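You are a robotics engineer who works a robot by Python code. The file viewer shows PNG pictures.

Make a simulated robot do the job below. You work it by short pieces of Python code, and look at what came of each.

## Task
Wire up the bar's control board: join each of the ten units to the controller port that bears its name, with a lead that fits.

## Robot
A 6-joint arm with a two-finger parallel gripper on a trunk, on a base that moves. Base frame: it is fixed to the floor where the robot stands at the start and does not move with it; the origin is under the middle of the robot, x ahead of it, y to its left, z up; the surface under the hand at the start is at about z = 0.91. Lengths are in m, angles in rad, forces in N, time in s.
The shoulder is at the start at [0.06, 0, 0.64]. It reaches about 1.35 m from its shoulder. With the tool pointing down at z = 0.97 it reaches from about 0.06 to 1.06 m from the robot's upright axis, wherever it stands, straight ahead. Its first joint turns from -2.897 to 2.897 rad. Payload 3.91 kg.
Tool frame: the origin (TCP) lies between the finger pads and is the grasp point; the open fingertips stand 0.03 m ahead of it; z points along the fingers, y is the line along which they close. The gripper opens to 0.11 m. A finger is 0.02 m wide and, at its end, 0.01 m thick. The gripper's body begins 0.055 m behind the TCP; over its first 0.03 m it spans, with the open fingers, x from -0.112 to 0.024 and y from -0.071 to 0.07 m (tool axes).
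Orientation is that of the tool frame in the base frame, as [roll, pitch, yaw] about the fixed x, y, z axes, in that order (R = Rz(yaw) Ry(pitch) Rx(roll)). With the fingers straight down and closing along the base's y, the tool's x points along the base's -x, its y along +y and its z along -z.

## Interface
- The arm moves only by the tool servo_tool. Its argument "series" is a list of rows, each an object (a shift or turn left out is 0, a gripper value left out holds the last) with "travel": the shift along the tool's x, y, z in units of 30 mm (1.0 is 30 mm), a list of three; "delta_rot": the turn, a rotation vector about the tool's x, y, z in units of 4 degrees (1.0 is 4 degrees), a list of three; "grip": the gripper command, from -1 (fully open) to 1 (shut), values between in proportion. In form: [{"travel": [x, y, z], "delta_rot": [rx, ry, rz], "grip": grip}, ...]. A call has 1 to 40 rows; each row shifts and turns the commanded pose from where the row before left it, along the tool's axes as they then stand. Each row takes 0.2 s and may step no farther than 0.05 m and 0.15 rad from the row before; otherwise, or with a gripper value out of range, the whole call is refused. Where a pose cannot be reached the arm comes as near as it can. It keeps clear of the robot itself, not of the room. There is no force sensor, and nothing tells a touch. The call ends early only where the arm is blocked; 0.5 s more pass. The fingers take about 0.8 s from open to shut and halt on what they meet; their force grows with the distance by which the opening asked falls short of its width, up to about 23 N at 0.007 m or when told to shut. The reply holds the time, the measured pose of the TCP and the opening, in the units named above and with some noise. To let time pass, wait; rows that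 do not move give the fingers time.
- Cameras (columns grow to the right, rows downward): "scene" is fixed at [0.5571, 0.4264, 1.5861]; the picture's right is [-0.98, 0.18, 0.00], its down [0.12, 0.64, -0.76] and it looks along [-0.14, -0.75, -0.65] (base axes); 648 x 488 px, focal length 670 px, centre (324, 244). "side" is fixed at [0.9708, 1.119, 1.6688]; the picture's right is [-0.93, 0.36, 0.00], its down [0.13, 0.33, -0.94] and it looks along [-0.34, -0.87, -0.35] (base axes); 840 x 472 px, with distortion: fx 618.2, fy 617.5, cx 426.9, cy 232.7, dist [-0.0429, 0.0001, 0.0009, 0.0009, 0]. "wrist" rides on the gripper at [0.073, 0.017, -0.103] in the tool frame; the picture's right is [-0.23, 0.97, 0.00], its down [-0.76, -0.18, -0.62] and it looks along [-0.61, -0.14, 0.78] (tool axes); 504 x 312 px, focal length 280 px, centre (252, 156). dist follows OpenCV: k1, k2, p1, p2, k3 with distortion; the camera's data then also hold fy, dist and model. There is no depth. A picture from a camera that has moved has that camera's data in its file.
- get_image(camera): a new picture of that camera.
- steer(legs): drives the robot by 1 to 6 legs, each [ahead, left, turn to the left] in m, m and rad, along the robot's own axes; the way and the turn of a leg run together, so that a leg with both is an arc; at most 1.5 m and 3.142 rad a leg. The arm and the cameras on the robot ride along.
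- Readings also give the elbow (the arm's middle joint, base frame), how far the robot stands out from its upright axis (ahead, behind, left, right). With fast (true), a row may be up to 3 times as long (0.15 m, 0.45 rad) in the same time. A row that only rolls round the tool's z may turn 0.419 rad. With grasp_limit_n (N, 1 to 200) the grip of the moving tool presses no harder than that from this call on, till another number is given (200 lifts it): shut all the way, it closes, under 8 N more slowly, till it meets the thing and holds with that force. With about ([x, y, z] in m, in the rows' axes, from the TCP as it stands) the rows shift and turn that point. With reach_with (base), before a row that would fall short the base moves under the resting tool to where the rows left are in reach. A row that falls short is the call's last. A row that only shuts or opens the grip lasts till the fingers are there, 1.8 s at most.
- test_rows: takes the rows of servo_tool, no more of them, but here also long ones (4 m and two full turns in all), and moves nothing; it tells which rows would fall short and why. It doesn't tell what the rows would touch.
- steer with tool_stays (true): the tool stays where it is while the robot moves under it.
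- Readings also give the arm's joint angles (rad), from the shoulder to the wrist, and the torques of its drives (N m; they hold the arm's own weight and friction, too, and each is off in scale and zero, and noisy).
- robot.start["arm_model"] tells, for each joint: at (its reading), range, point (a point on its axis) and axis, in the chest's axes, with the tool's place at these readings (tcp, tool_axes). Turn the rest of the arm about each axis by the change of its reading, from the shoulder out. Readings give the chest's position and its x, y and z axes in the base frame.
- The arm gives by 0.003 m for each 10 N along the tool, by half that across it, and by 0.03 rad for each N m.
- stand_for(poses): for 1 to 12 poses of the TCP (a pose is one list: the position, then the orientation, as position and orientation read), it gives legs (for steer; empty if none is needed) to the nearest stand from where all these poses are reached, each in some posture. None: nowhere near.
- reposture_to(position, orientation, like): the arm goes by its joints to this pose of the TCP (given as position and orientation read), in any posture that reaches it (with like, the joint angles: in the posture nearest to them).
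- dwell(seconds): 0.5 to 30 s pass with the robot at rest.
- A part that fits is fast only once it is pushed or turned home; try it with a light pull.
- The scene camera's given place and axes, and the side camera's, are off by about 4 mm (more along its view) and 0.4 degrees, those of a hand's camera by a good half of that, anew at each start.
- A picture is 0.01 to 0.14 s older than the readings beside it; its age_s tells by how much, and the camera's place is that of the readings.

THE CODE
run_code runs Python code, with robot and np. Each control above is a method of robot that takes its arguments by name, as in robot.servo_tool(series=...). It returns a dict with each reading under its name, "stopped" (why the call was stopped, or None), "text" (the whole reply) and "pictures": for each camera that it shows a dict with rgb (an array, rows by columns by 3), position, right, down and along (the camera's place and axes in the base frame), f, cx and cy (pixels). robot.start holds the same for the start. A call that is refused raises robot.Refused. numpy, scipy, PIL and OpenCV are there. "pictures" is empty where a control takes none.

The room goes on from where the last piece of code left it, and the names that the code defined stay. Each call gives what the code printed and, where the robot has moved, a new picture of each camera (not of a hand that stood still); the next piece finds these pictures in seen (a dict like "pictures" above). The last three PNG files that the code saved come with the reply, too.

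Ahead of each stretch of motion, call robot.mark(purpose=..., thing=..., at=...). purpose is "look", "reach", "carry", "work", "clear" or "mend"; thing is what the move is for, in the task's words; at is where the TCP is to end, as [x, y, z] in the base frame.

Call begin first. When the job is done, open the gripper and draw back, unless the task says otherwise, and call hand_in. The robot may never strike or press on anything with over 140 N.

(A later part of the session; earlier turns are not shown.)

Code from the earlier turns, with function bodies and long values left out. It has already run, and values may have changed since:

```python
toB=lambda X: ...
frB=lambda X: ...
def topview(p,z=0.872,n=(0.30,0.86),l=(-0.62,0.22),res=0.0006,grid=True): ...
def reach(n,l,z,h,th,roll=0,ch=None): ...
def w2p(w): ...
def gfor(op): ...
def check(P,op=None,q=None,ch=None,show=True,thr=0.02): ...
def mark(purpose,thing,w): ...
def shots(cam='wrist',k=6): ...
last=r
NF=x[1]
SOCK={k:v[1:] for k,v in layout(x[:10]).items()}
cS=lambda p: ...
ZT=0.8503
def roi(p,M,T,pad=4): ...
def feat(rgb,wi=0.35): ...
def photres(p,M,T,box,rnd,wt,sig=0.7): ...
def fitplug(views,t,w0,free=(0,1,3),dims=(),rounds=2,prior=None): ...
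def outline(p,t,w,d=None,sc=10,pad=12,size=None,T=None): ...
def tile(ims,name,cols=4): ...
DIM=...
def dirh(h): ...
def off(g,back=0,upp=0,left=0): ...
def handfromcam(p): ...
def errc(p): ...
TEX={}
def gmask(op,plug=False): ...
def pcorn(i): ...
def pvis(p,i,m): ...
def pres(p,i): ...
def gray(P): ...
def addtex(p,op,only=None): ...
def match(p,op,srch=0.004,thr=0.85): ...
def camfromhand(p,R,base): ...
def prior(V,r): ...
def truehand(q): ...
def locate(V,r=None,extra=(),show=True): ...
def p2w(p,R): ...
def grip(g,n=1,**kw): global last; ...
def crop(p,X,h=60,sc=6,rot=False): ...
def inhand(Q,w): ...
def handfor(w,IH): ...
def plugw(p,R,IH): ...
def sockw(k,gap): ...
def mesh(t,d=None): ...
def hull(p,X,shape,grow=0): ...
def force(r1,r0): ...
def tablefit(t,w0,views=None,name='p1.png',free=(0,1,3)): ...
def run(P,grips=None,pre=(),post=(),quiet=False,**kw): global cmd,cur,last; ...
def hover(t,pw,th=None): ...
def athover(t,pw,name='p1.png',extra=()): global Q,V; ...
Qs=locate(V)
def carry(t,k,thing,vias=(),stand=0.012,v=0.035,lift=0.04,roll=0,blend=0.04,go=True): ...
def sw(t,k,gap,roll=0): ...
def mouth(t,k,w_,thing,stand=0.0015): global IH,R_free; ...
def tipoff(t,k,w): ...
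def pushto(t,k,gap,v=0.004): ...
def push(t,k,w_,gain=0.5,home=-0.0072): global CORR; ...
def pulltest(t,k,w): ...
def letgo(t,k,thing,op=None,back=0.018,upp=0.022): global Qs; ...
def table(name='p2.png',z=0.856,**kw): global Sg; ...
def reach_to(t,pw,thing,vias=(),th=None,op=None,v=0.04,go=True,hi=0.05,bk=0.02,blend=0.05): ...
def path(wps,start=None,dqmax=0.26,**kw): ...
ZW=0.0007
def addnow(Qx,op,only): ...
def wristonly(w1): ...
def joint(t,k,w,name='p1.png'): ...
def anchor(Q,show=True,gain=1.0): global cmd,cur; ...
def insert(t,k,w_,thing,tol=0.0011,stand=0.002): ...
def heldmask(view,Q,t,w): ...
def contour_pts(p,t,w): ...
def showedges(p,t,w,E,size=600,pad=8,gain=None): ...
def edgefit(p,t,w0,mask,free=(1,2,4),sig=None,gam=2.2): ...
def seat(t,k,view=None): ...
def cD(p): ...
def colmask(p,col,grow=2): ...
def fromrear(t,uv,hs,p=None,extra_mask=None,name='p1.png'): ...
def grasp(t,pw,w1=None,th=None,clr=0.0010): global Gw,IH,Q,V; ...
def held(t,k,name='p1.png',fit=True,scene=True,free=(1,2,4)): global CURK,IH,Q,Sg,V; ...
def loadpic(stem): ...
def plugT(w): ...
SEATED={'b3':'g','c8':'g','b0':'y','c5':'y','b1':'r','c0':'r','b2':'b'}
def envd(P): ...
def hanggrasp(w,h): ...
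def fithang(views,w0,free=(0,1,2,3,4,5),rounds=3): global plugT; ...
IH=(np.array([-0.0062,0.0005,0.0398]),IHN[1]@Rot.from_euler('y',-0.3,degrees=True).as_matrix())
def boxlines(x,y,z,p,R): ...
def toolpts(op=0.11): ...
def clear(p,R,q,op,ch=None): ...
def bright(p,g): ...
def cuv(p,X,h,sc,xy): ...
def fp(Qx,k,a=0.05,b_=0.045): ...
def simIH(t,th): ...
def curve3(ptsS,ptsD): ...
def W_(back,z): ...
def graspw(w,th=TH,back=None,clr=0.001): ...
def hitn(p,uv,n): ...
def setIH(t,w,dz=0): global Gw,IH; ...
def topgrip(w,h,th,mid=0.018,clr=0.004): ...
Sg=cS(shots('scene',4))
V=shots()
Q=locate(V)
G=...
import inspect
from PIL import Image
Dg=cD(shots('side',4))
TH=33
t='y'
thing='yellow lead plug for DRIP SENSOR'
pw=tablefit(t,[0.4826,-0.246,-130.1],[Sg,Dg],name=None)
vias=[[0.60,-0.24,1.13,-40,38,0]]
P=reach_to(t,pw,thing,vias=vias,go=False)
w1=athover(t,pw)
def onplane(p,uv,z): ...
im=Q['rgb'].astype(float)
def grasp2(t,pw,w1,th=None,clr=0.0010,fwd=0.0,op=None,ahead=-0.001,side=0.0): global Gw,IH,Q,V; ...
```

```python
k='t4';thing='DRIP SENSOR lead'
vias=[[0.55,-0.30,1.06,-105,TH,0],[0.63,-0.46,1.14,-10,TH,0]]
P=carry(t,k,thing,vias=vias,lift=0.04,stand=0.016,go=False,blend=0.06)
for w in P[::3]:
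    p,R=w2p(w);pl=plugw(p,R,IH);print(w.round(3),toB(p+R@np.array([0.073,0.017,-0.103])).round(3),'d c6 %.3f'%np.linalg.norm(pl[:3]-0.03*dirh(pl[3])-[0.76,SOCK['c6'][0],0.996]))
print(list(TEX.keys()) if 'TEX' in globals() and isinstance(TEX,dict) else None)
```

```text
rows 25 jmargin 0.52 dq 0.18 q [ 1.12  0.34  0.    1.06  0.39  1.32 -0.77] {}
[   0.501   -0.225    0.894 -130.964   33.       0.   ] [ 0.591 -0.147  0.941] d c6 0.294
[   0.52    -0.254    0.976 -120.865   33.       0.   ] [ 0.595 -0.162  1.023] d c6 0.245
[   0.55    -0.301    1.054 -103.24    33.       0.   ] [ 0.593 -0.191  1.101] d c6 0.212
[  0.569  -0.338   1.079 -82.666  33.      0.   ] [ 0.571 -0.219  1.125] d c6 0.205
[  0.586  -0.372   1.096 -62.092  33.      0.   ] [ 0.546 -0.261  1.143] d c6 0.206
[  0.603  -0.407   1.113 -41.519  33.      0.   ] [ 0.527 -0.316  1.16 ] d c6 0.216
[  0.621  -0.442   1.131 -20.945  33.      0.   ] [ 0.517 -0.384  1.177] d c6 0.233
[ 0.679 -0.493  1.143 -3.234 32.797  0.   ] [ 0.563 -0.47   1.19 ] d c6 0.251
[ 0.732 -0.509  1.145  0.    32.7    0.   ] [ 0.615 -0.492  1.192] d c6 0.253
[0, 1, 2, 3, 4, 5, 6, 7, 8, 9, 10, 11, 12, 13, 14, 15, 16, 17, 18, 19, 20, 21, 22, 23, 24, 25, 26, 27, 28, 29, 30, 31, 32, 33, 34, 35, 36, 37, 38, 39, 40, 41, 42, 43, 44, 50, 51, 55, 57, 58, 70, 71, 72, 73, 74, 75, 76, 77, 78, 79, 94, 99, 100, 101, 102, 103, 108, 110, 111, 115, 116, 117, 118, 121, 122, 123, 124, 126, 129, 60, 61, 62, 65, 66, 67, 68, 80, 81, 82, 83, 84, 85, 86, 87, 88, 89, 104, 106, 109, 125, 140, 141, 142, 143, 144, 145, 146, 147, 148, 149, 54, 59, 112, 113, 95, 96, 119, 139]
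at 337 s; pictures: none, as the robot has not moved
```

```python
carry(t,k,thing,vias=vias,lift=0.04,stand=0.016,blend=0.06)
w_=held(t,k)
Image.fromarray(fp(Q,k)).save('p2.png') if isinstance(fp(Q,k),np.ndarray) else print(type(fp(Q,k)))
```

```text
rows 25 jmargin 0.52 dq 0.18 q [ 1.12  0.34  0.    1.06  0.39  1.32 -0.77] {}
t 342.8 cur [ 0.7317 -0.5095  1.1446  0.     32.7     0.    ] err mm [-0.1  0.6  0.4] deg [ 0.17 -0.19 -0.04] op 0.0119
locate: 4 feats, med 0.37 px, shift from readings [-0.3 -0.3 -0.7] [ 0.06 -0.03 -0.03]
shading fit [ 0.    0.21 -0.16  0.   -0.14  0.  ] cost 3.25
edge fit    [0.   0.28 0.25 0.   0.68 0.  ] {'front': 6, 'rear': 4, 'rel': 16} 0.24
edge fit    [0.   0.26 0.49 0.   0.2  0.  ] {'front': 6, 'rear': 14, 'rel': 15} 0.40
gap of body 27.8 mm; tip off socket l,z [ 0.71 -0.44] yaw,pitch,roll [-0.02  0.41  0.19] | hand-cmd [ 0.1  0.4 -0.7]
at 343 s; pictures: scene, wrist, side, p1.png, p2.png
```

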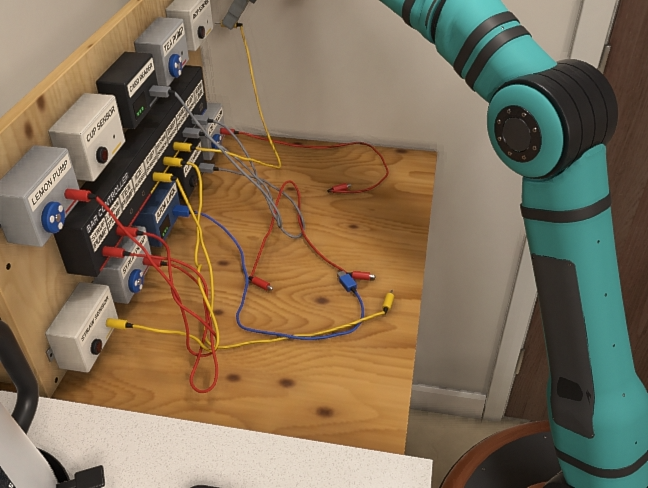

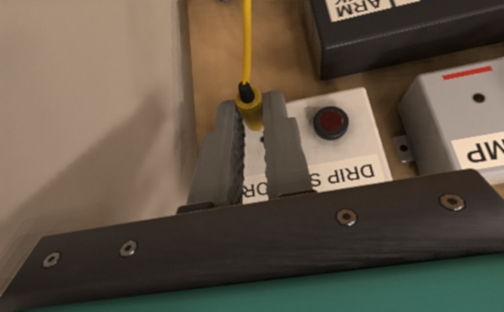

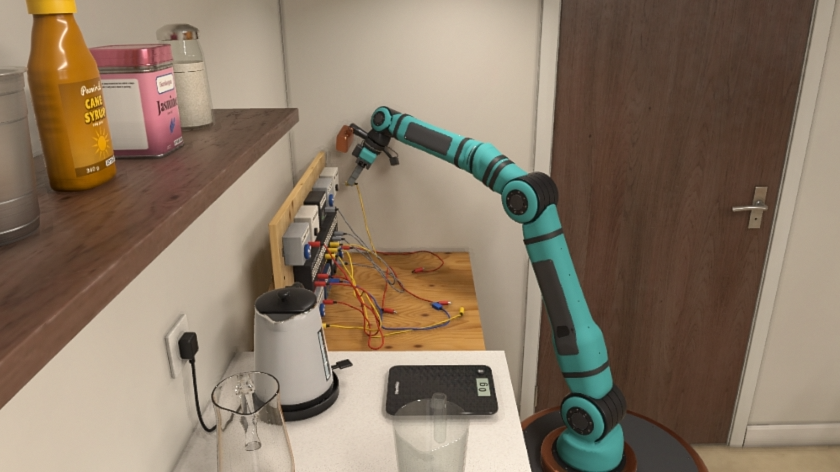

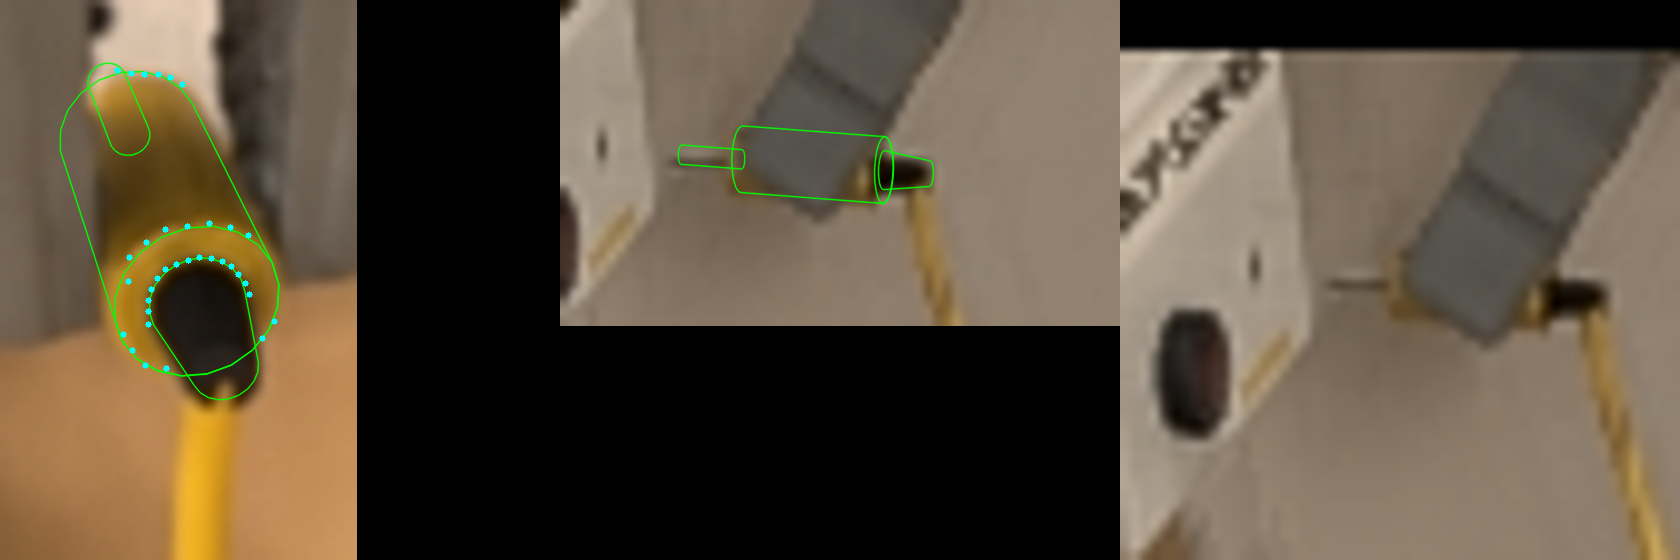

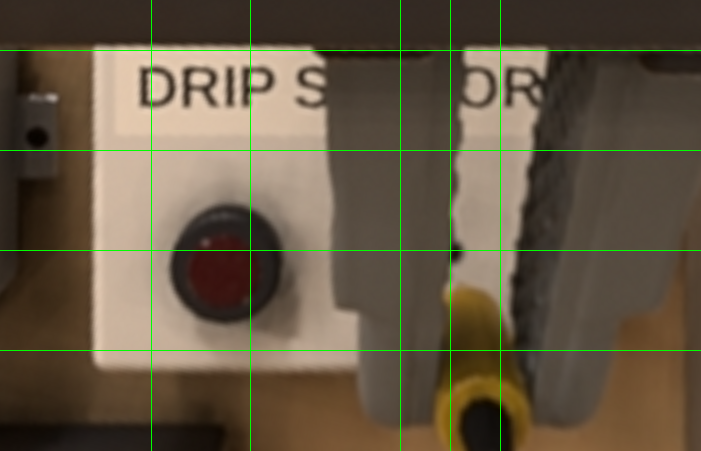

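```python
print(Q['obs'].keys() if isinstance(Q['obs'],dict) else Q['obs'])
Image.fromarray(fp(Q,k,0.012,0.012)).resize((900,900),Image.BICUBIC).save('p2.png')
print(fp(Q,k,0.012,0.012).shape)
```

```text
[(115, array([ 0.5953, -0.647 ,  1.1031]), array([443.292 ,  79.0048]), np.float32(0.99722373)), (118, array([ 0.5937, -0.6512,  1.1421]), array([458.8724, 137.026 ]), np.float32(0.99763083)), (139, array([ 0.5746, -0.7007,  1.1421]), array([365.9205, 153.2015]), np.float32(0.9737741))]
(121, 321, 3)
at 343 s; pictures: p2.png
```

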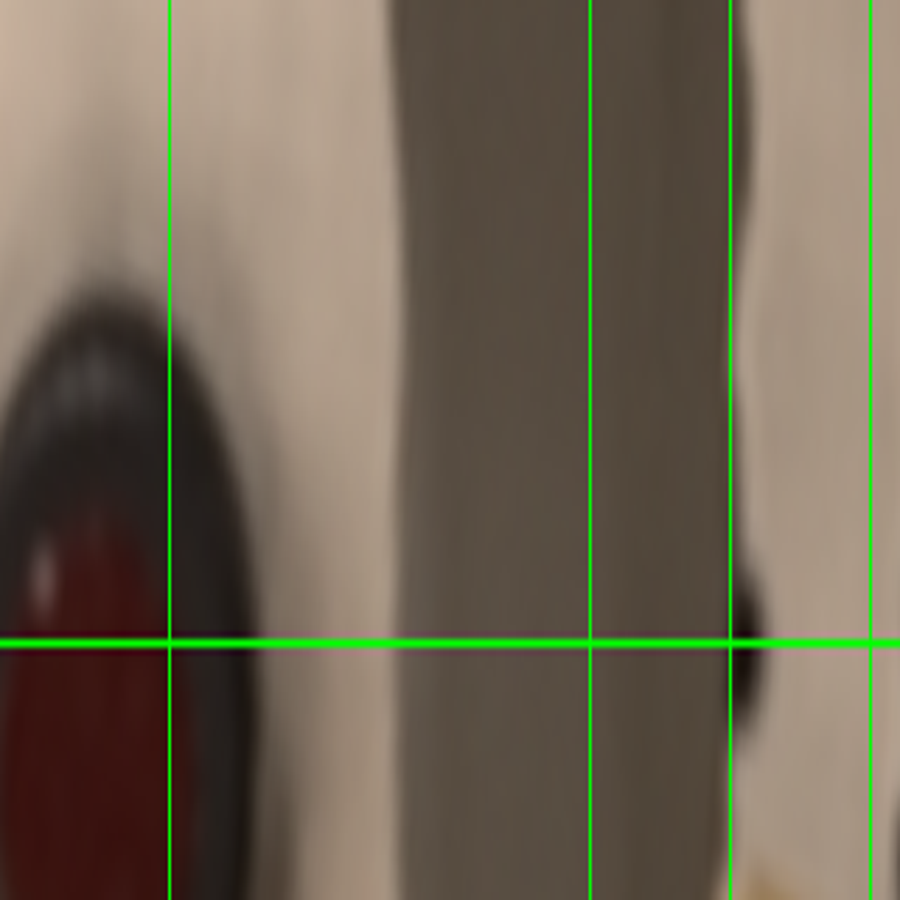

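```python
print('added',addtex(Q,last['opening'],only=['t4','t3','c9','c8']))
w_[2]-=0.0001;w_[4]-=0.1
w_=insert(t,k,w_,thing)
```

```text
added 3
rows 5 jmargin 0.69 dq 0.01 q [ 1.11  0.36  0.    1.04  0.38  1.32 -0.76] {}
t 344.7 cur [ 0.7458 -0.5098  1.1447 -0.0003 32.5998 -0.    ] err mm [-0.3  0.6  1.2] deg [0.17 0.17 0.08] op 0.0118
locate: 2 feats, med 0.20 px, shift from readings [ 0.2 -0.4 -1. ] [ 0.15 -0.01  0.07]
gap of body 14.1 mm; tip off socket l,z [-0.23 -0.25] yaw,pitch,roll [ 0.08 -0.24  0.28] | hand-cmd [ 0.  -0.4 -0.1]
  pushed to 0.0055000000000000005 force [ 4.3 -3.9  0.4]
locate: 3 feats, med 0.19 px, shift from readings [ 0.2 -0.7  0. ] [0.08 0.   0.05]
gap of body 6.9 mm; tip off socket l,z [0.46 0.46] yaw,pitch,roll [ 0.43 -0.16  0.13] | hand-cmd [-1.3 -0.   0.5]
  pushed to -0.0072 force [23.4 -6.9  5.2]
locate: 2 feats, med 0.10 px, shift from readings [-0.8 -1.  -1. ] [0.08 0.01 0.09]
gap of body 1.2 mm; tip off socket l,z [0.   0.64] yaw,pitch,roll [ 0.34 -1.08  0.28] | hand-cmd [-8.  -0.5  1.3]
at 347 s; pictures: scene, wrist, side, p1.png
```

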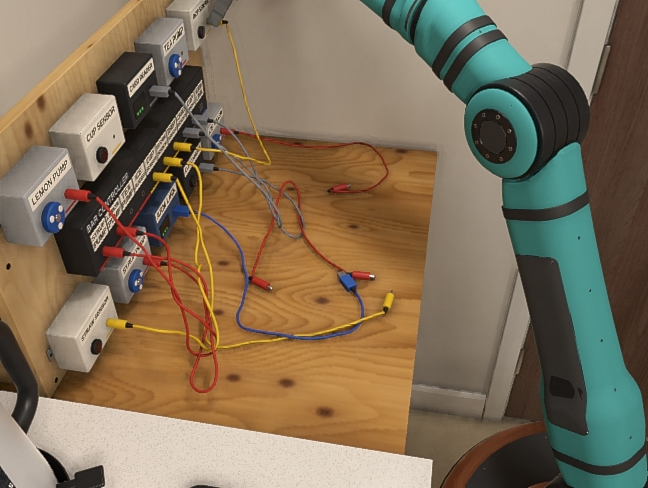

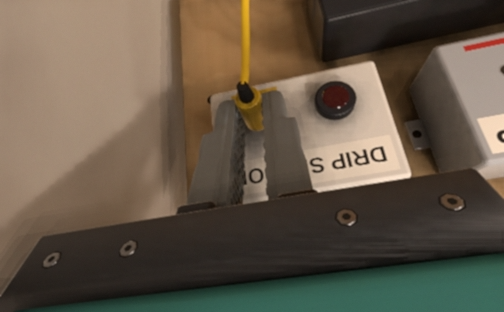

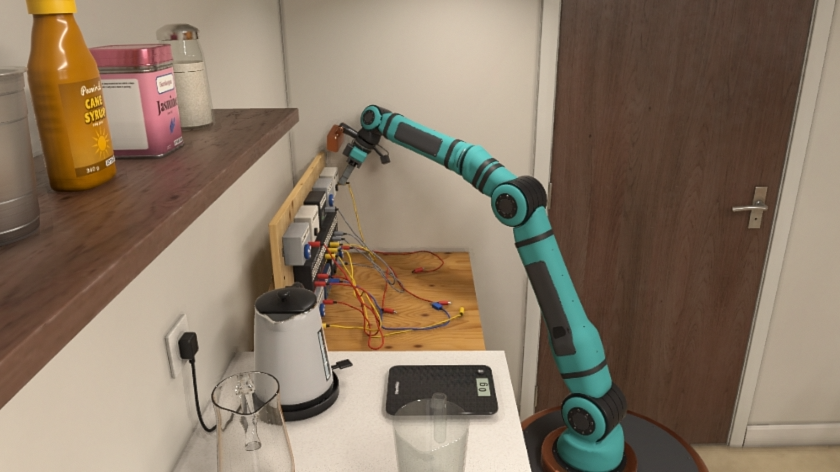

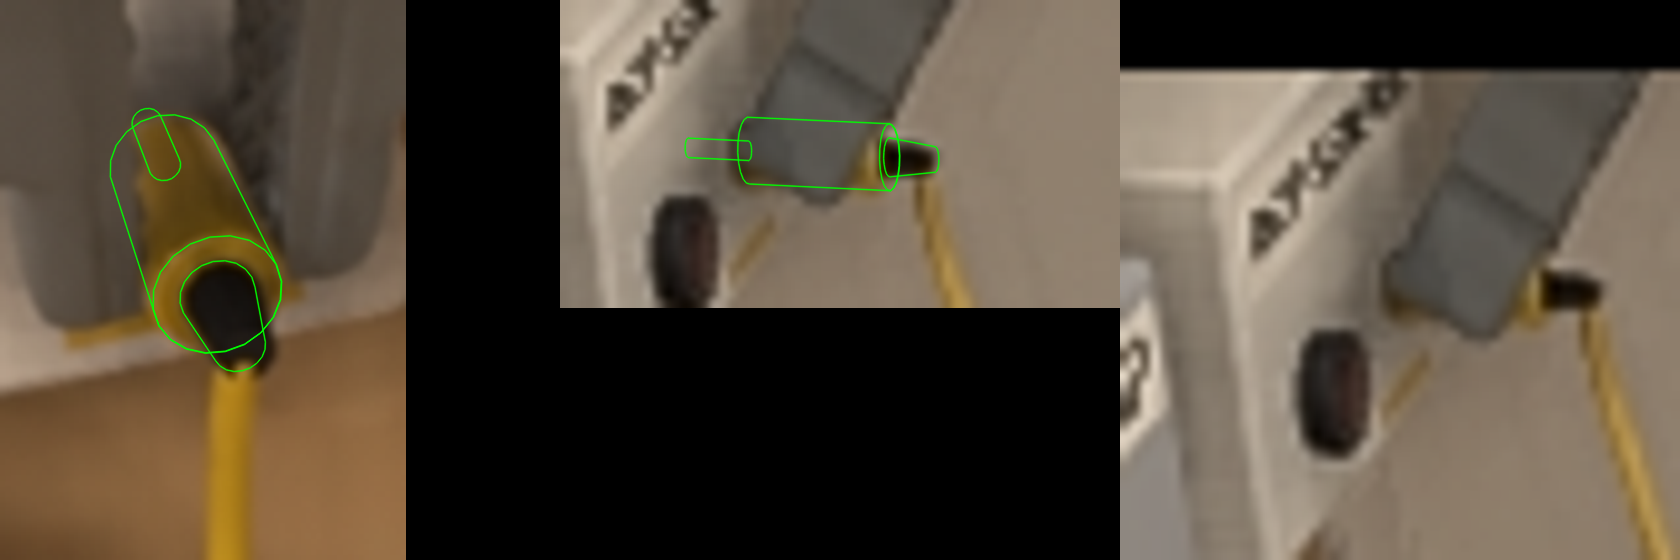

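```python
if pulltest(t,k,w_):
    letgo(t,k,thing,0.022,back=0.03,upp=0.025);SEATED[k]=t;CURK=None
table()
```

```text
pull: force [-3.5 -0.7 -2.2]
locate: 2 feats, med 0.12 px, shift from readings [-0.8 -0.7 -0.6] [0.08 0.03 0.15]
gap of body 1.0 mm; tip off socket l,z [-0.21  0.75] yaw,pitch,roll [0.14 0.32 0.02] | hand-cmd [ 1.6 -0.3  0.5]
  came out by -0.27 mm
locate: 6 feats, med 0.22 px, shift from readings [ 0.7  0.4 -0.5] [ 0.1  -0.04 -0.05]
seated plug off [0.   0.64 0.02 0.55 1.66 0.  ] cost 3.46
at 350 s; pictures: scene, wrist, side, p0.png, p1.png, p2.png
```

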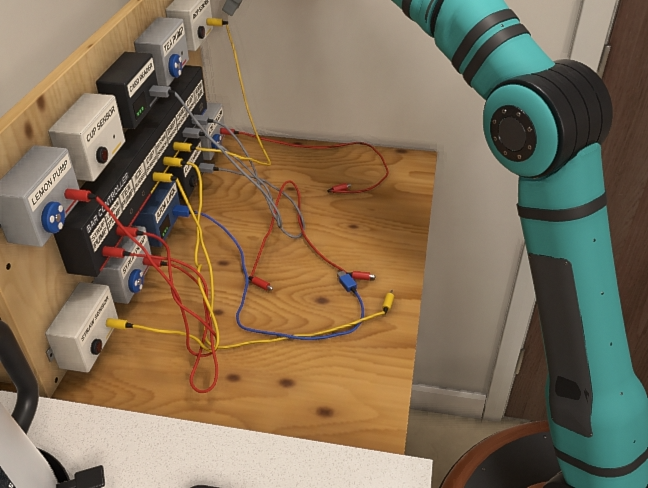

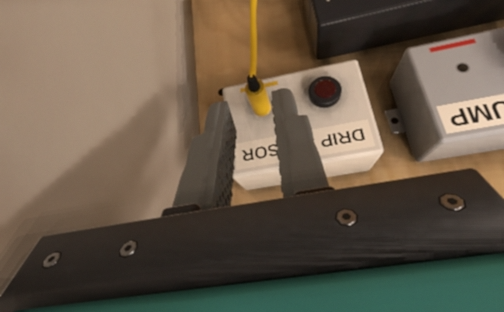

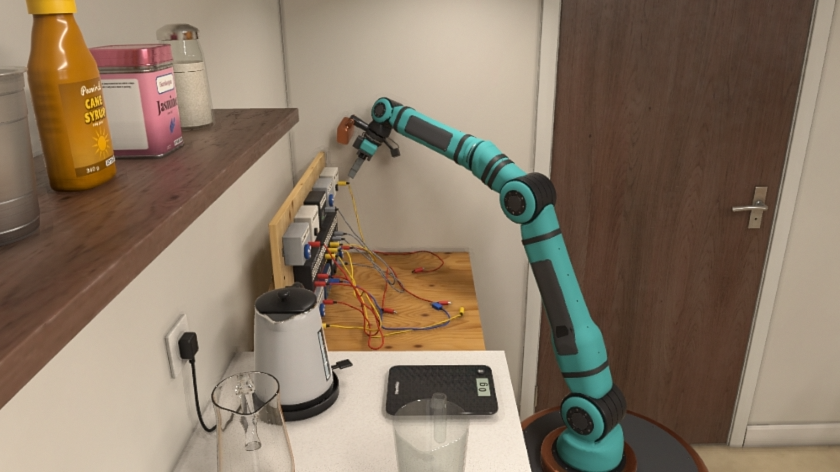

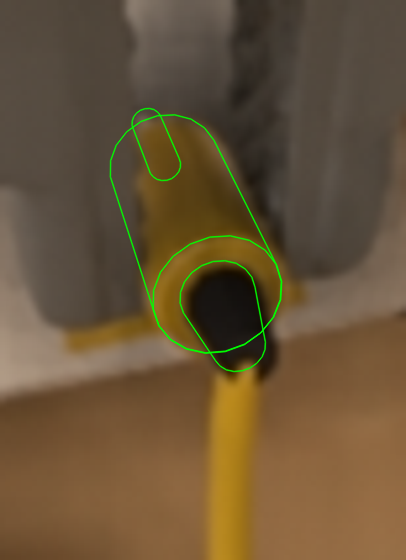

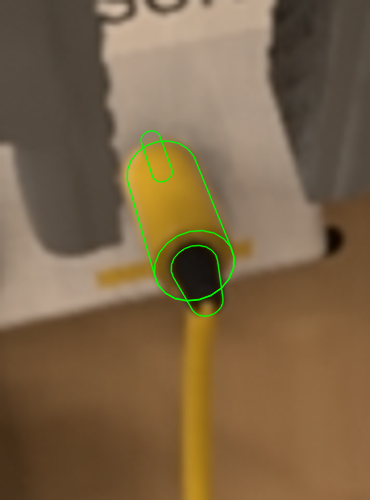

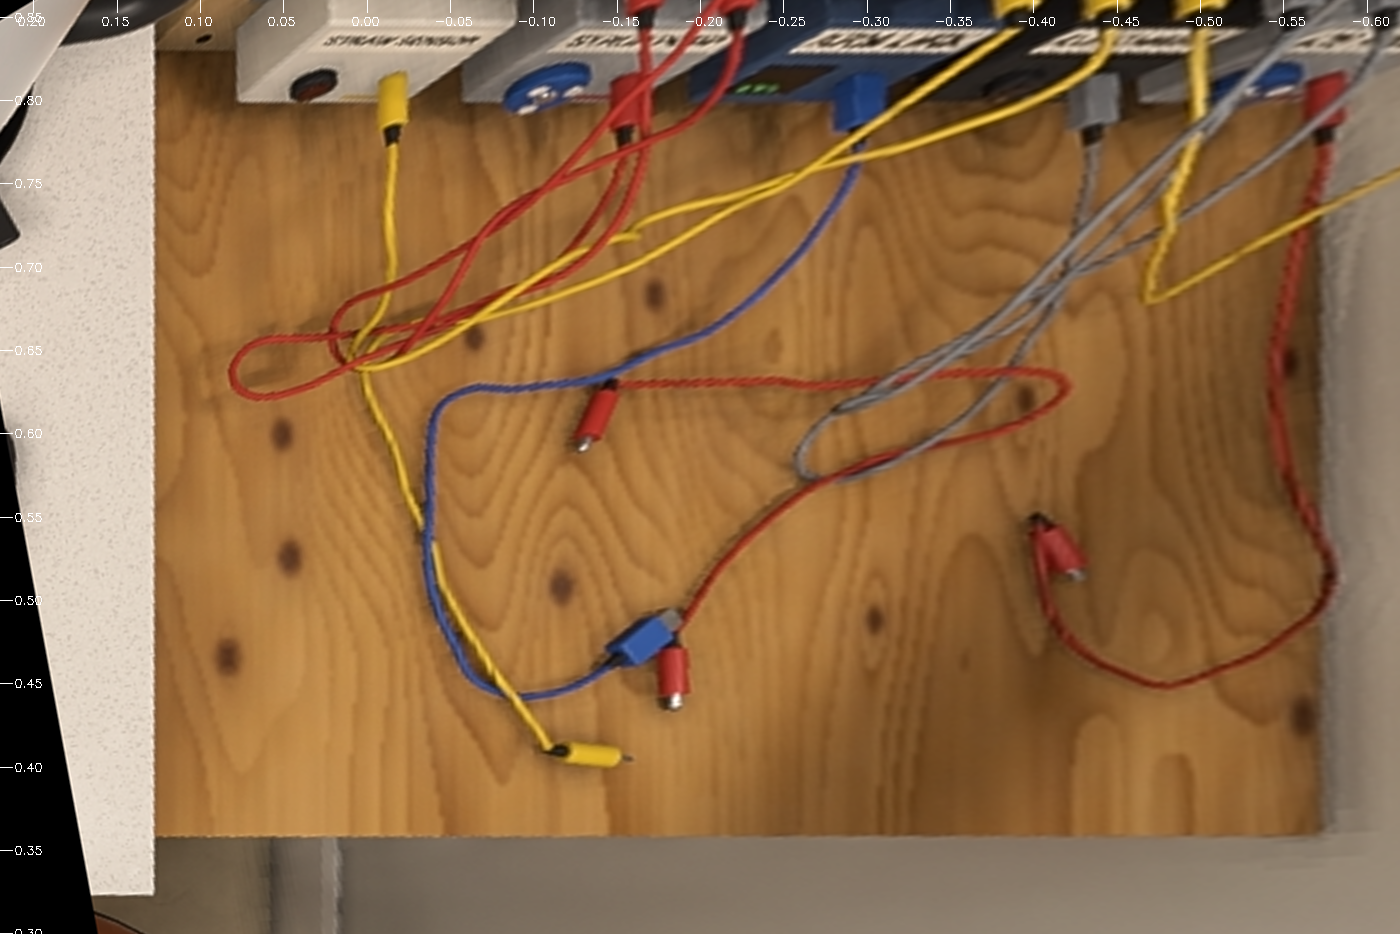

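```python
Dg=cD(shots('side',4))
ws,_,c_=fitplug([Qs,Sg],'y',sockw('t4',0),free=(0,),rounds=2);print('t4 gap by two views',(NF-ws[0])*1e3)
p3=tablefit('r',[0.597,-0.132,155],[Sg,Dg],name='p1.png')
p4=tablefit('r',[0.446,-0.183,180],[Sg,Dg],name='p3.png')
pJ=tablefit('b',[0.484,-0.175,-50],[Sg,Dg],name=None)
pG=tablefit('y',[0.406,-0.15,-92],[Sg,Dg],name=None)
tp=toolpts(0.02);print({k_:(v.min(0).round(3),v.max(0).round(3)) for k_,v in tp.items()})
G=graspw([0.612,-0.132,0.856,0,0,0],53.5);p,R=w2p(G)
for k_,v in tp.items():
    X=toB(v@R.T+p);lo=X[X[:,2]<ZT+0.02]
    if len(lo):print(k_,'min z %.4f'%(X[:,2].min()-ZT),lo.min(0).round(3),lo.max(0).round(3))
im=topview(Sg,z=0.856,n=(0.38,0.72),l=(-0.46,0.02),res=0.0003)
Image.fromarray(im).save('p2.png') if isinstance(im,np.ndarray) else im.save('p2.png')
```

```text
Traceback (most recent call last):
  File "code156", line 3, in <module>
    ws,_,c_=fitplug([Qs,Sg],'y',sockw('t4',0),free=(0,),rounds=2);print('t4 gap by two views',(NF-ws[0])*1e3)
            ~~~~~~~^^^^^^^^^^^^^^^^^^^^^^^^^^^^^^^^^^^^^^^^^^^^^^
  File "code16", line 57, in fitplug
    B=render(p,M[1:],T,b_,rnd)[...,9];dist=cv2.distanceTransform((B<0.3).astype('u1'),cv2.DIST_L2,3);wt=np.clip((4.5 if rd==0 else 3.5)-dist,0,1)
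      ~~~~~~^^^^^^^^^^^^^^^^^^
  File "code16", line 20, in render
    o,R=T;W,H=box[2]-box[0],box[3]-box[1];c=(p['position']-o)@R;lab=np.zeros((H*SS,W*SS),'u1')
                                                                    ~~~~~~~~^^^^^^^^^^^^^^^^^^
ValueError: negative dimensions are not allowed
at 350 s; pictures: none, as the robot has not moved
```

```python
p3=tablefit('r',[0.597,-0.132,155],[Sg,Dg],name='p1.png')
p4=tablefit('r',[0.446,-0.183,180],[Sg,Dg],name=None)
pJ=tablefit('b',[0.484,-0.175,-50],[Sg,Dg],name=None)
pG=tablefit('y',[0.406,-0.15,-92],[Sg,Dg],name=None)
tp=toolpts(0.02);print({k_:(v.min(0).round(3),v.max(0).round(3)) for k_,v in tp.items()})
G=graspw([0.612,-0.132,0.856,0,0,0],53.5);p,R=w2p(G)
for k_,v in tp.items():
    X=toB(v@R.T+p);lo=X[X[:,2]<ZT+0.02]
    if len(lo):print(k_,'min z %.4f'%(X[:,2].min()-ZT),lo.min(0).round(3),lo.max(0).round(3))
im=topview(Sg,z=0.856,n=(0.38,0.72),l=(-0.46,0.02),res=0.0003)
Image.fromarray(im).save('p2.png') if isinstance(im,np.ndarray) else im.save('p2.png')
tile([outline(Sg,'y',sockw('t4',0),size=500),crop(Sg,frB(sockw('t4',0)[:3]),20,12),outline(Dg,'y',sockw('t4',0),size=500)],'p3.png',3)
```

```text
plug r [  0.5967  -0.1306   0.8563 159.3883   0.       0.    ] cost 4.84
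plug r [  0.444   -0.1824   0.8563 188.7962   0.       0.    ] cost 15.53
plug b [  0.4832  -0.1732   0.8563 -52.3013   0.       0.    ] cost 6.11
plug y [  0.4062  -0.1455   0.8563 -96.5554   0.       0.    ] cost 3.11
{'fing': (array([-0.011, -0.026, -0.055]), array([0.011, 0.026, 0.03 ])), 'body': (array([-0.05 , -0.057, -0.11 ]), array([ 0.024,  0.057, -0.055])), 'brown': (array([-0.125, -0.06 , -0.148]), array([-0.057,  0.018, -0.055])), 'cam': (array([ 0.066,  0.004, -0.134]), array([ 0.101,  0.036, -0.097]))}
fing min z 0.0010 [ 0.569 -0.158  0.851] [ 0.606 -0.106  0.869]
cam min z 0.0153 [ 0.422 -0.128  0.866] [ 0.448 -0.096  0.867]
at 350 s; pictures: p1.png, p2.png, p3.png
```

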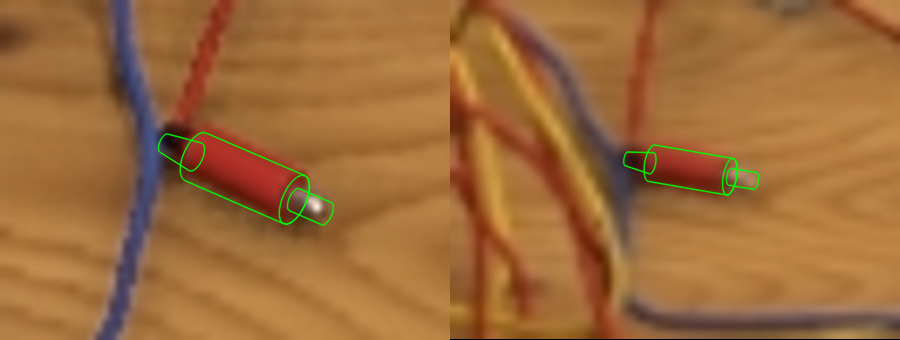

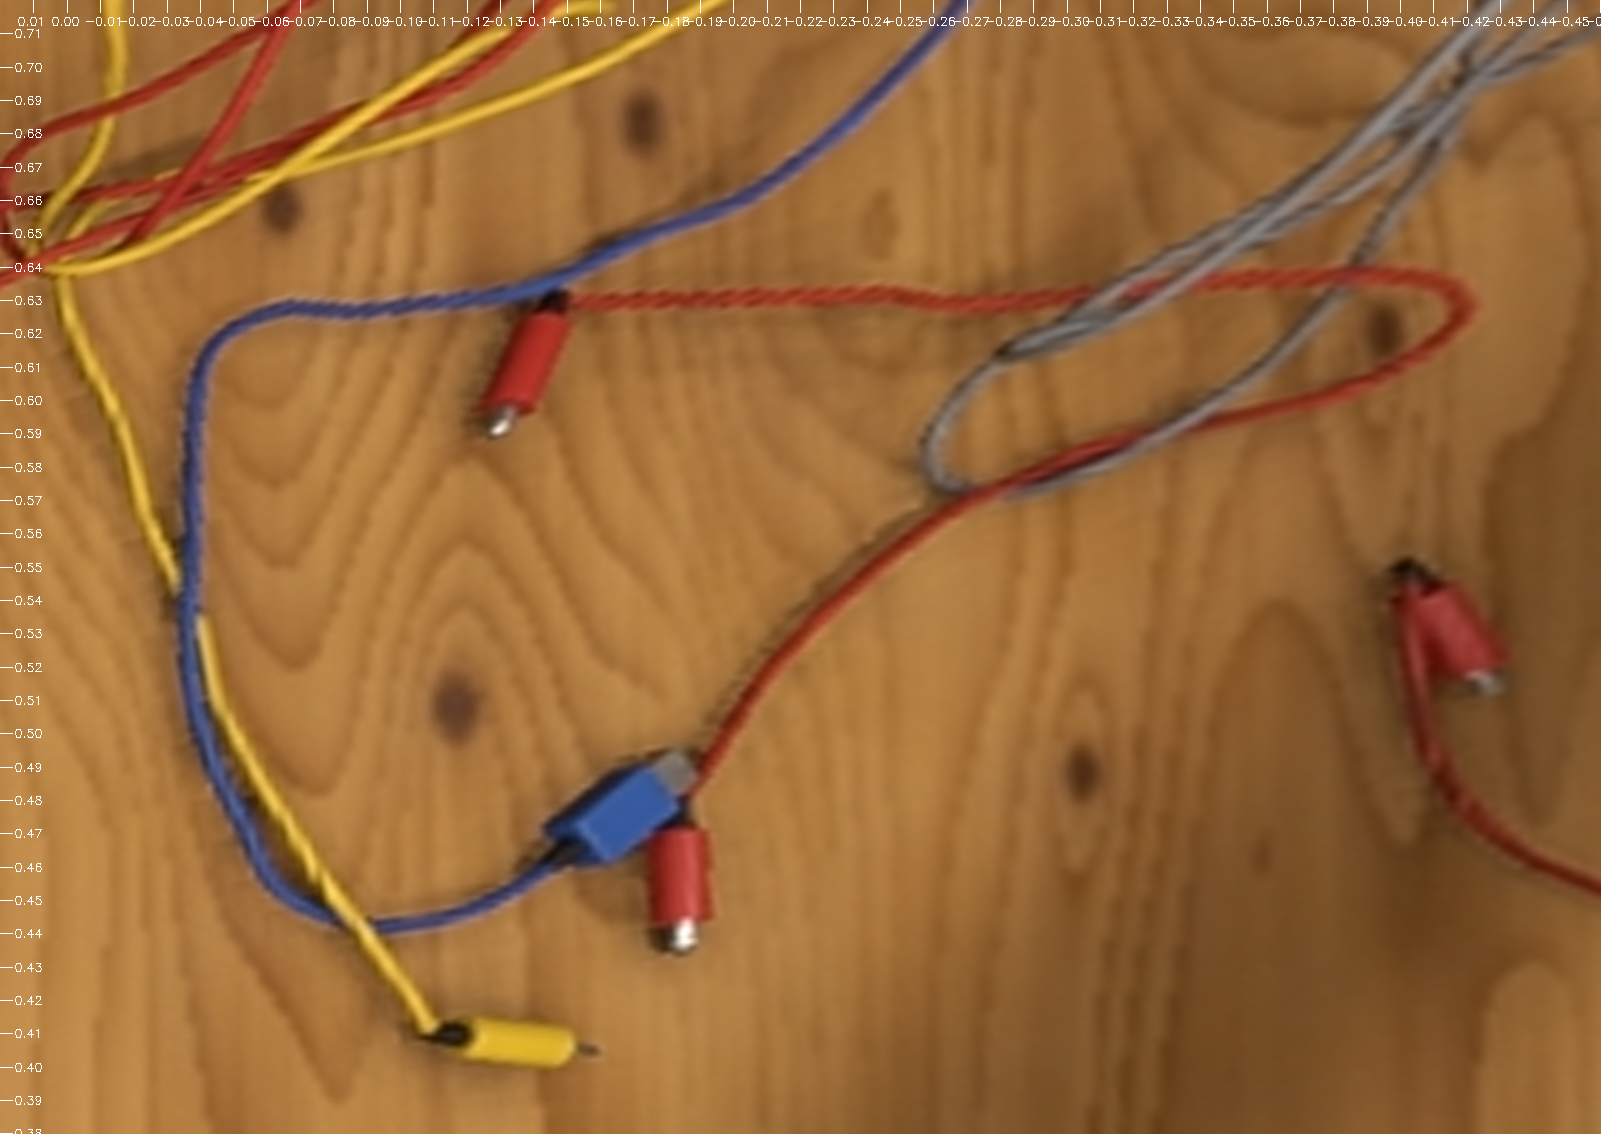

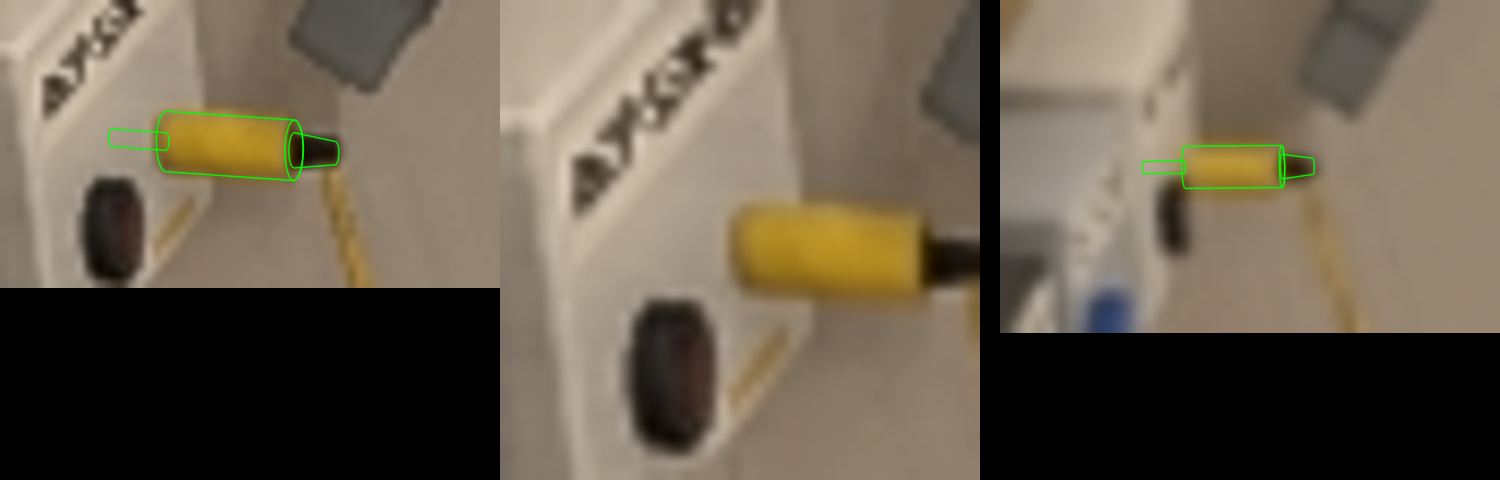

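```python
S8=cS(shots('scene',12));D8=cD(shots('side',12))
X0=frB([0.61,-0.33,0.86])
a=crop(S8,X0,45,12);b_=crop(D8,X0,30,18)
Image.fromarray(a).save('p1.png');Image.fromarray(b_).save('p2.png')
```

```text
at 350 s; pictures: p1.png, p2.png
```

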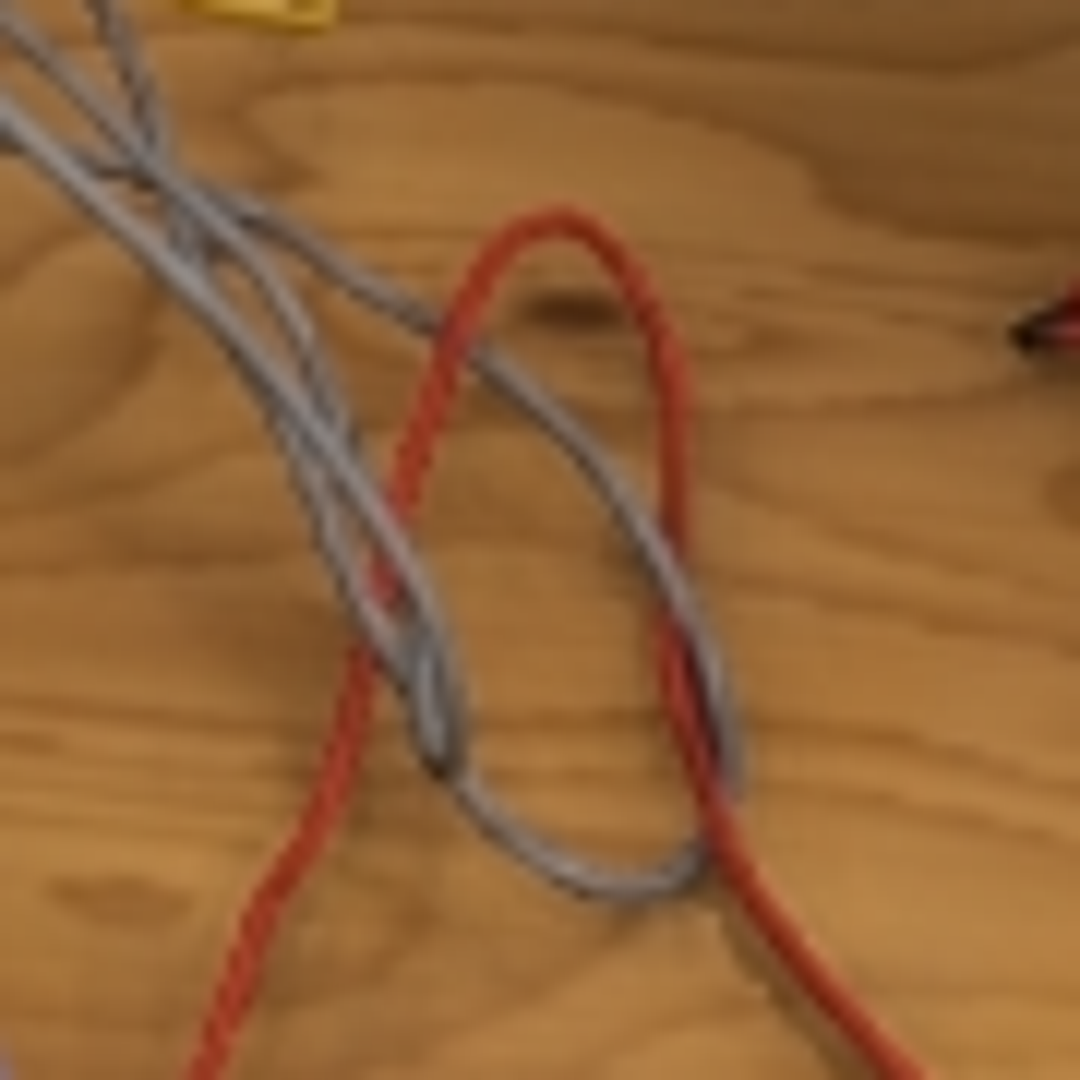

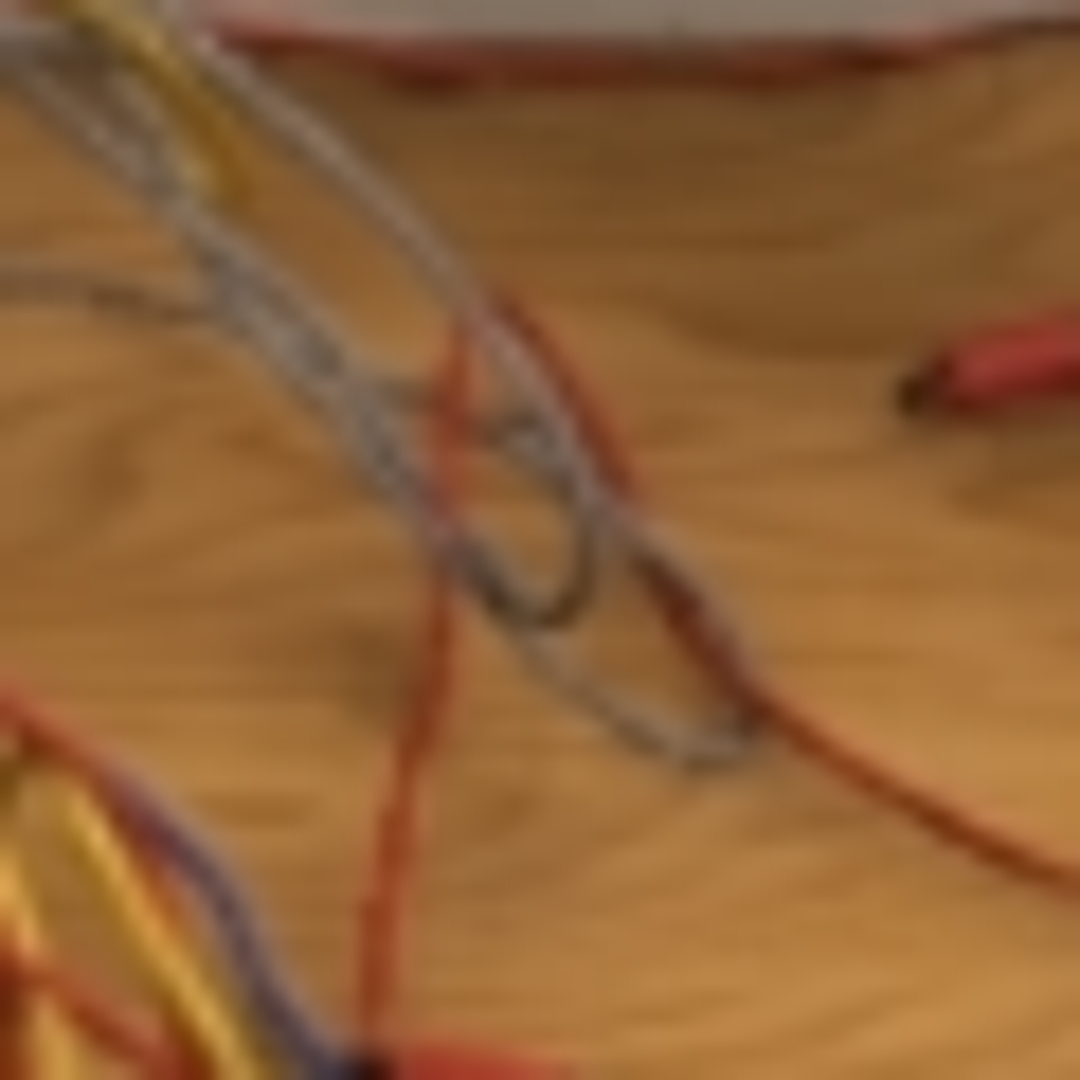

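```python
t='r';thing='red lead plug for TEA PUMP';pw=p3.copy();pw[3]=157
G=topgrip(pw,155,-8,mid=0.014,clr=0.001);Hv=off(G,0,0.022)
vias=[[0.62,-0.41,1.16,15,22,0],[0.57,-0.16,1.05,135,-4,0],off(Hv,-0.008,0.04),Hv]
P=path(vias,v=0.045,wv=0.14,blend=0.06);res=check(P,op=0.022,thr=0.03)
for w in P[::3]:
    p,R=w2p(w);print(w.round(3),toB(p+R@np.array([0.085,0.02,-0.115])).round(3))
print(G);check([Hv,G],q=res[3],op=0.022)
```

```text
rows 25 jmargin 0.04 dq 0.11 q [ 0.63 -0.06  0.    1.95 -0.03  1.11 -2.96] {('fing', 'table'): (0.023, 24), ('fing', 'plugt4'): (0.0273, 0), ('body', 'wall'): (0.0255, 0), ('brown', 'wall'): (0.0249, 0), ('wrist', 'wall'): (0.0215, 0)}
[ 0.716 -0.5    1.169  1.54  31.511 -0.   ] [ 0.583 -0.483  1.222]
[ 0.633 -0.42   1.16  14.563 23.025 -0.   ] [ 0.509 -0.431  1.232]
[ 0.611 -0.365  1.14  36.806 17.275  0.   ] [ 0.507 -0.418  1.225]
[ 0.602 -0.318  1.119 59.298 12.402  0.   ] [ 0.529 -0.4    1.213]
[ 0.592 -0.271  1.099 81.79   7.529  0.   ] [ 0.558 -0.366  1.202]
[  0.583  -0.224   1.078 104.282   2.656   0.   ] [ 0.586 -0.316  1.189]
[  0.574  -0.177   1.057 126.773  -2.217   0.   ] [ 0.606 -0.254  1.176]
[  0.59   -0.139   0.974 149.272  -6.854   0.   ] [ 0.641 -0.193  1.099]
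[  0.606  -0.134   0.904 155.     -8.      0.   ] [ 0.659 -0.181  1.03 ]
[  0.6058  -0.1343   0.8824 155.      -8.       0.    ]
rows 2 jmargin 0.04 dq 0.04 q [ 0.63 -0.06  0.    1.98 -0.03  1.07 -2.96] {('fing', 'table'): (0.001, 1)}
at 350 s; pictures: none, as the robot has not moved
```

```python
G=topgrip(pw,154,-8,mid=0.014,clr=0.001);Hv=off(G,0,0.022)
vias=[[0.62,-0.41,1.16,15,22,0],[0.57,-0.16,1.05,135,-4,0],off(Hv,-0.008,0.04),Hv]
P=path(vias,v=0.045,wv=0.14,blend=0.06);res=check(P,op=0.022,thr=0.02)
mark('reach',thing,G);run(P)
w1=athover(t,pw)
```

```text
rows 24 jmargin 0.06 dq 0.12 q [ 0.63 -0.06  0.    1.95 -0.03  1.12 -2.94] {}
t 355.8 cur [  0.6059  -0.1342   0.9044 154.      -8.       0.    ] err mm [-0.1 -0.1  0.2] deg [-0.09 -0.11 -0.02] op 0.0219
locate: no features
wrist fit: along 0.1 left 0.4 mm, heading 155.1 (-1.9) cost 1.50 | hand-cmd [-1.  -0.2 -0.2]
at 356 s; pictures: scene, wrist, side, p1.png
```

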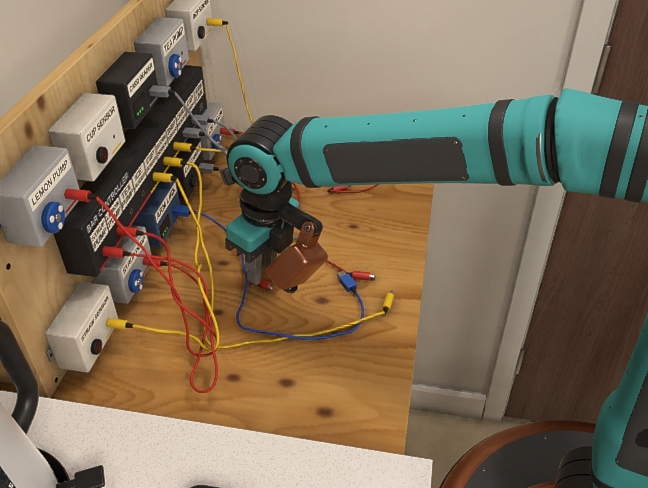

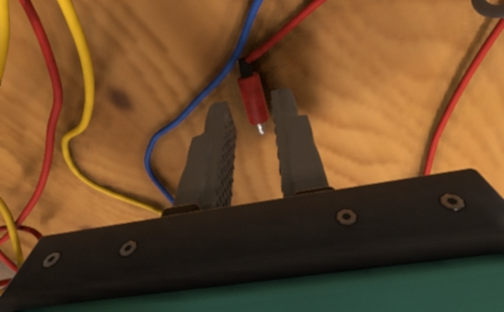

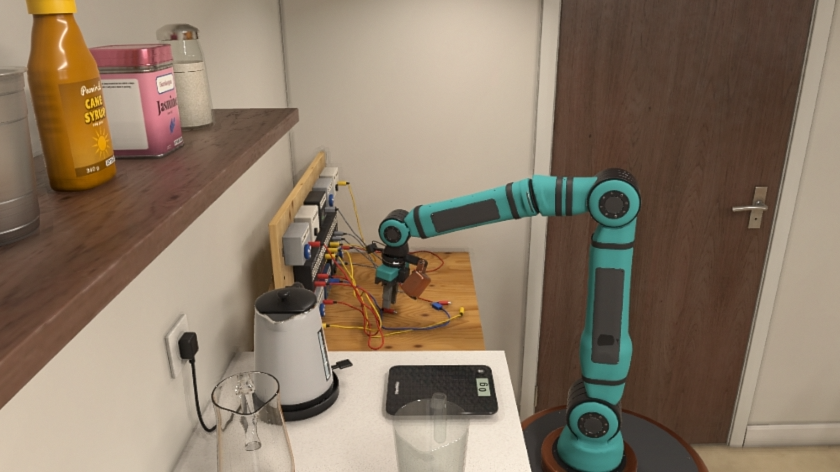

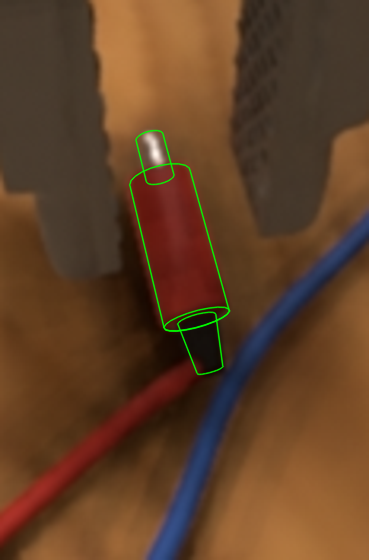

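```python
im=Q['rgb'].astype(float)
for v in range(50,112,6):
    row=im[v,170:250];s=np.clip(row[:,2]-row[:,0],0,None)**2
    if s.sum()<10: continue
    u=170+(s*np.arange(80)).sum()/s.sum();X=onplane(Q,(u,v),ZT+0.002)-w1[:3];print('%.0f %d along %.1f left %.1f'%(u,v,X@dirh(w1[3])*1e3,X@dirh(w1[3]+90)*1e3))
```

```text
238 50 along -41.7 left -1.6
235 56 along -39.0 left -4.1
231 62 along -36.4 left -7.2
227 68 along -33.6 left -10.2
223 74 along -31.0 left -13.9
217 80 along -28.4 left -18.1
212 86 along -25.8 left -22.4
205 92 along -23.2 left -27.4
199 98 along -20.5 left -32.2
193 104 along -17.7 left -37.0
188 110 along -14.8 left -41.7
at 356 s; pictures: none, as the robot has not moved
```

```python
for th in (46,48,50,52,53.5):
    ih=simIH('r',th);A=handfor(sockw('c2',-0.001),ih);q,e=reach(*A[:5]);d=clear(*w2p(A),q,0.022)
    G_=graspw([0.6,-0.11,0.856,20,0,0],th);p,R=w2p(G_);zc=(toolpts(0.02)['cam']@R.T+p)[:,2].min()-ZT
    print(th,'cam over table %.4f'%zc,{k_:round(float(v),4) for k_,v in d.items() if v<0.02})
Sg=cS(shots('scene',6));Dg=cD(shots('side',6))
X0=frB([0.70,-0.05,0.95])
Image.fromarray(crop(S8,X0,110,5)).save('p1.png');Image.fromarray(crop(D8,X0,70,8)).save('p2.png')
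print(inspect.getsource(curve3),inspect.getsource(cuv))
```

```text
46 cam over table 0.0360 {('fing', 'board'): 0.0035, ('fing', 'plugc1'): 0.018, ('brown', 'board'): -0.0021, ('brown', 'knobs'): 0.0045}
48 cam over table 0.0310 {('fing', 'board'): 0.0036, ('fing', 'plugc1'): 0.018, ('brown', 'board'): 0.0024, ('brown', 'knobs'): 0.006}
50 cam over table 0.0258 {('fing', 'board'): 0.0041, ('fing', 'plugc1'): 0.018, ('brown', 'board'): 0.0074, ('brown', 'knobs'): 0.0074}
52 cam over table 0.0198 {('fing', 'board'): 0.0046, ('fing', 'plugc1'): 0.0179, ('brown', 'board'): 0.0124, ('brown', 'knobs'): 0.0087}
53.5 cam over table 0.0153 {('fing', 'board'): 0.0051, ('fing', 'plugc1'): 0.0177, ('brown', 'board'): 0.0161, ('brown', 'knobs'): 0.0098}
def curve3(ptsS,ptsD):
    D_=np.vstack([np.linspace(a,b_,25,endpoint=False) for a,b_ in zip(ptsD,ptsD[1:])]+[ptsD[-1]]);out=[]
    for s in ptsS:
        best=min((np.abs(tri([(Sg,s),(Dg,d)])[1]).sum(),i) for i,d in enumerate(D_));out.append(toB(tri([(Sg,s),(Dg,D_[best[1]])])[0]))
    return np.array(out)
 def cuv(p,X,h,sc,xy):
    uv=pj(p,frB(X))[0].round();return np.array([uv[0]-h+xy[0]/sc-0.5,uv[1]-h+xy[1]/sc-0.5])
at 356 s; pictures: p1.png, p2.png
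```

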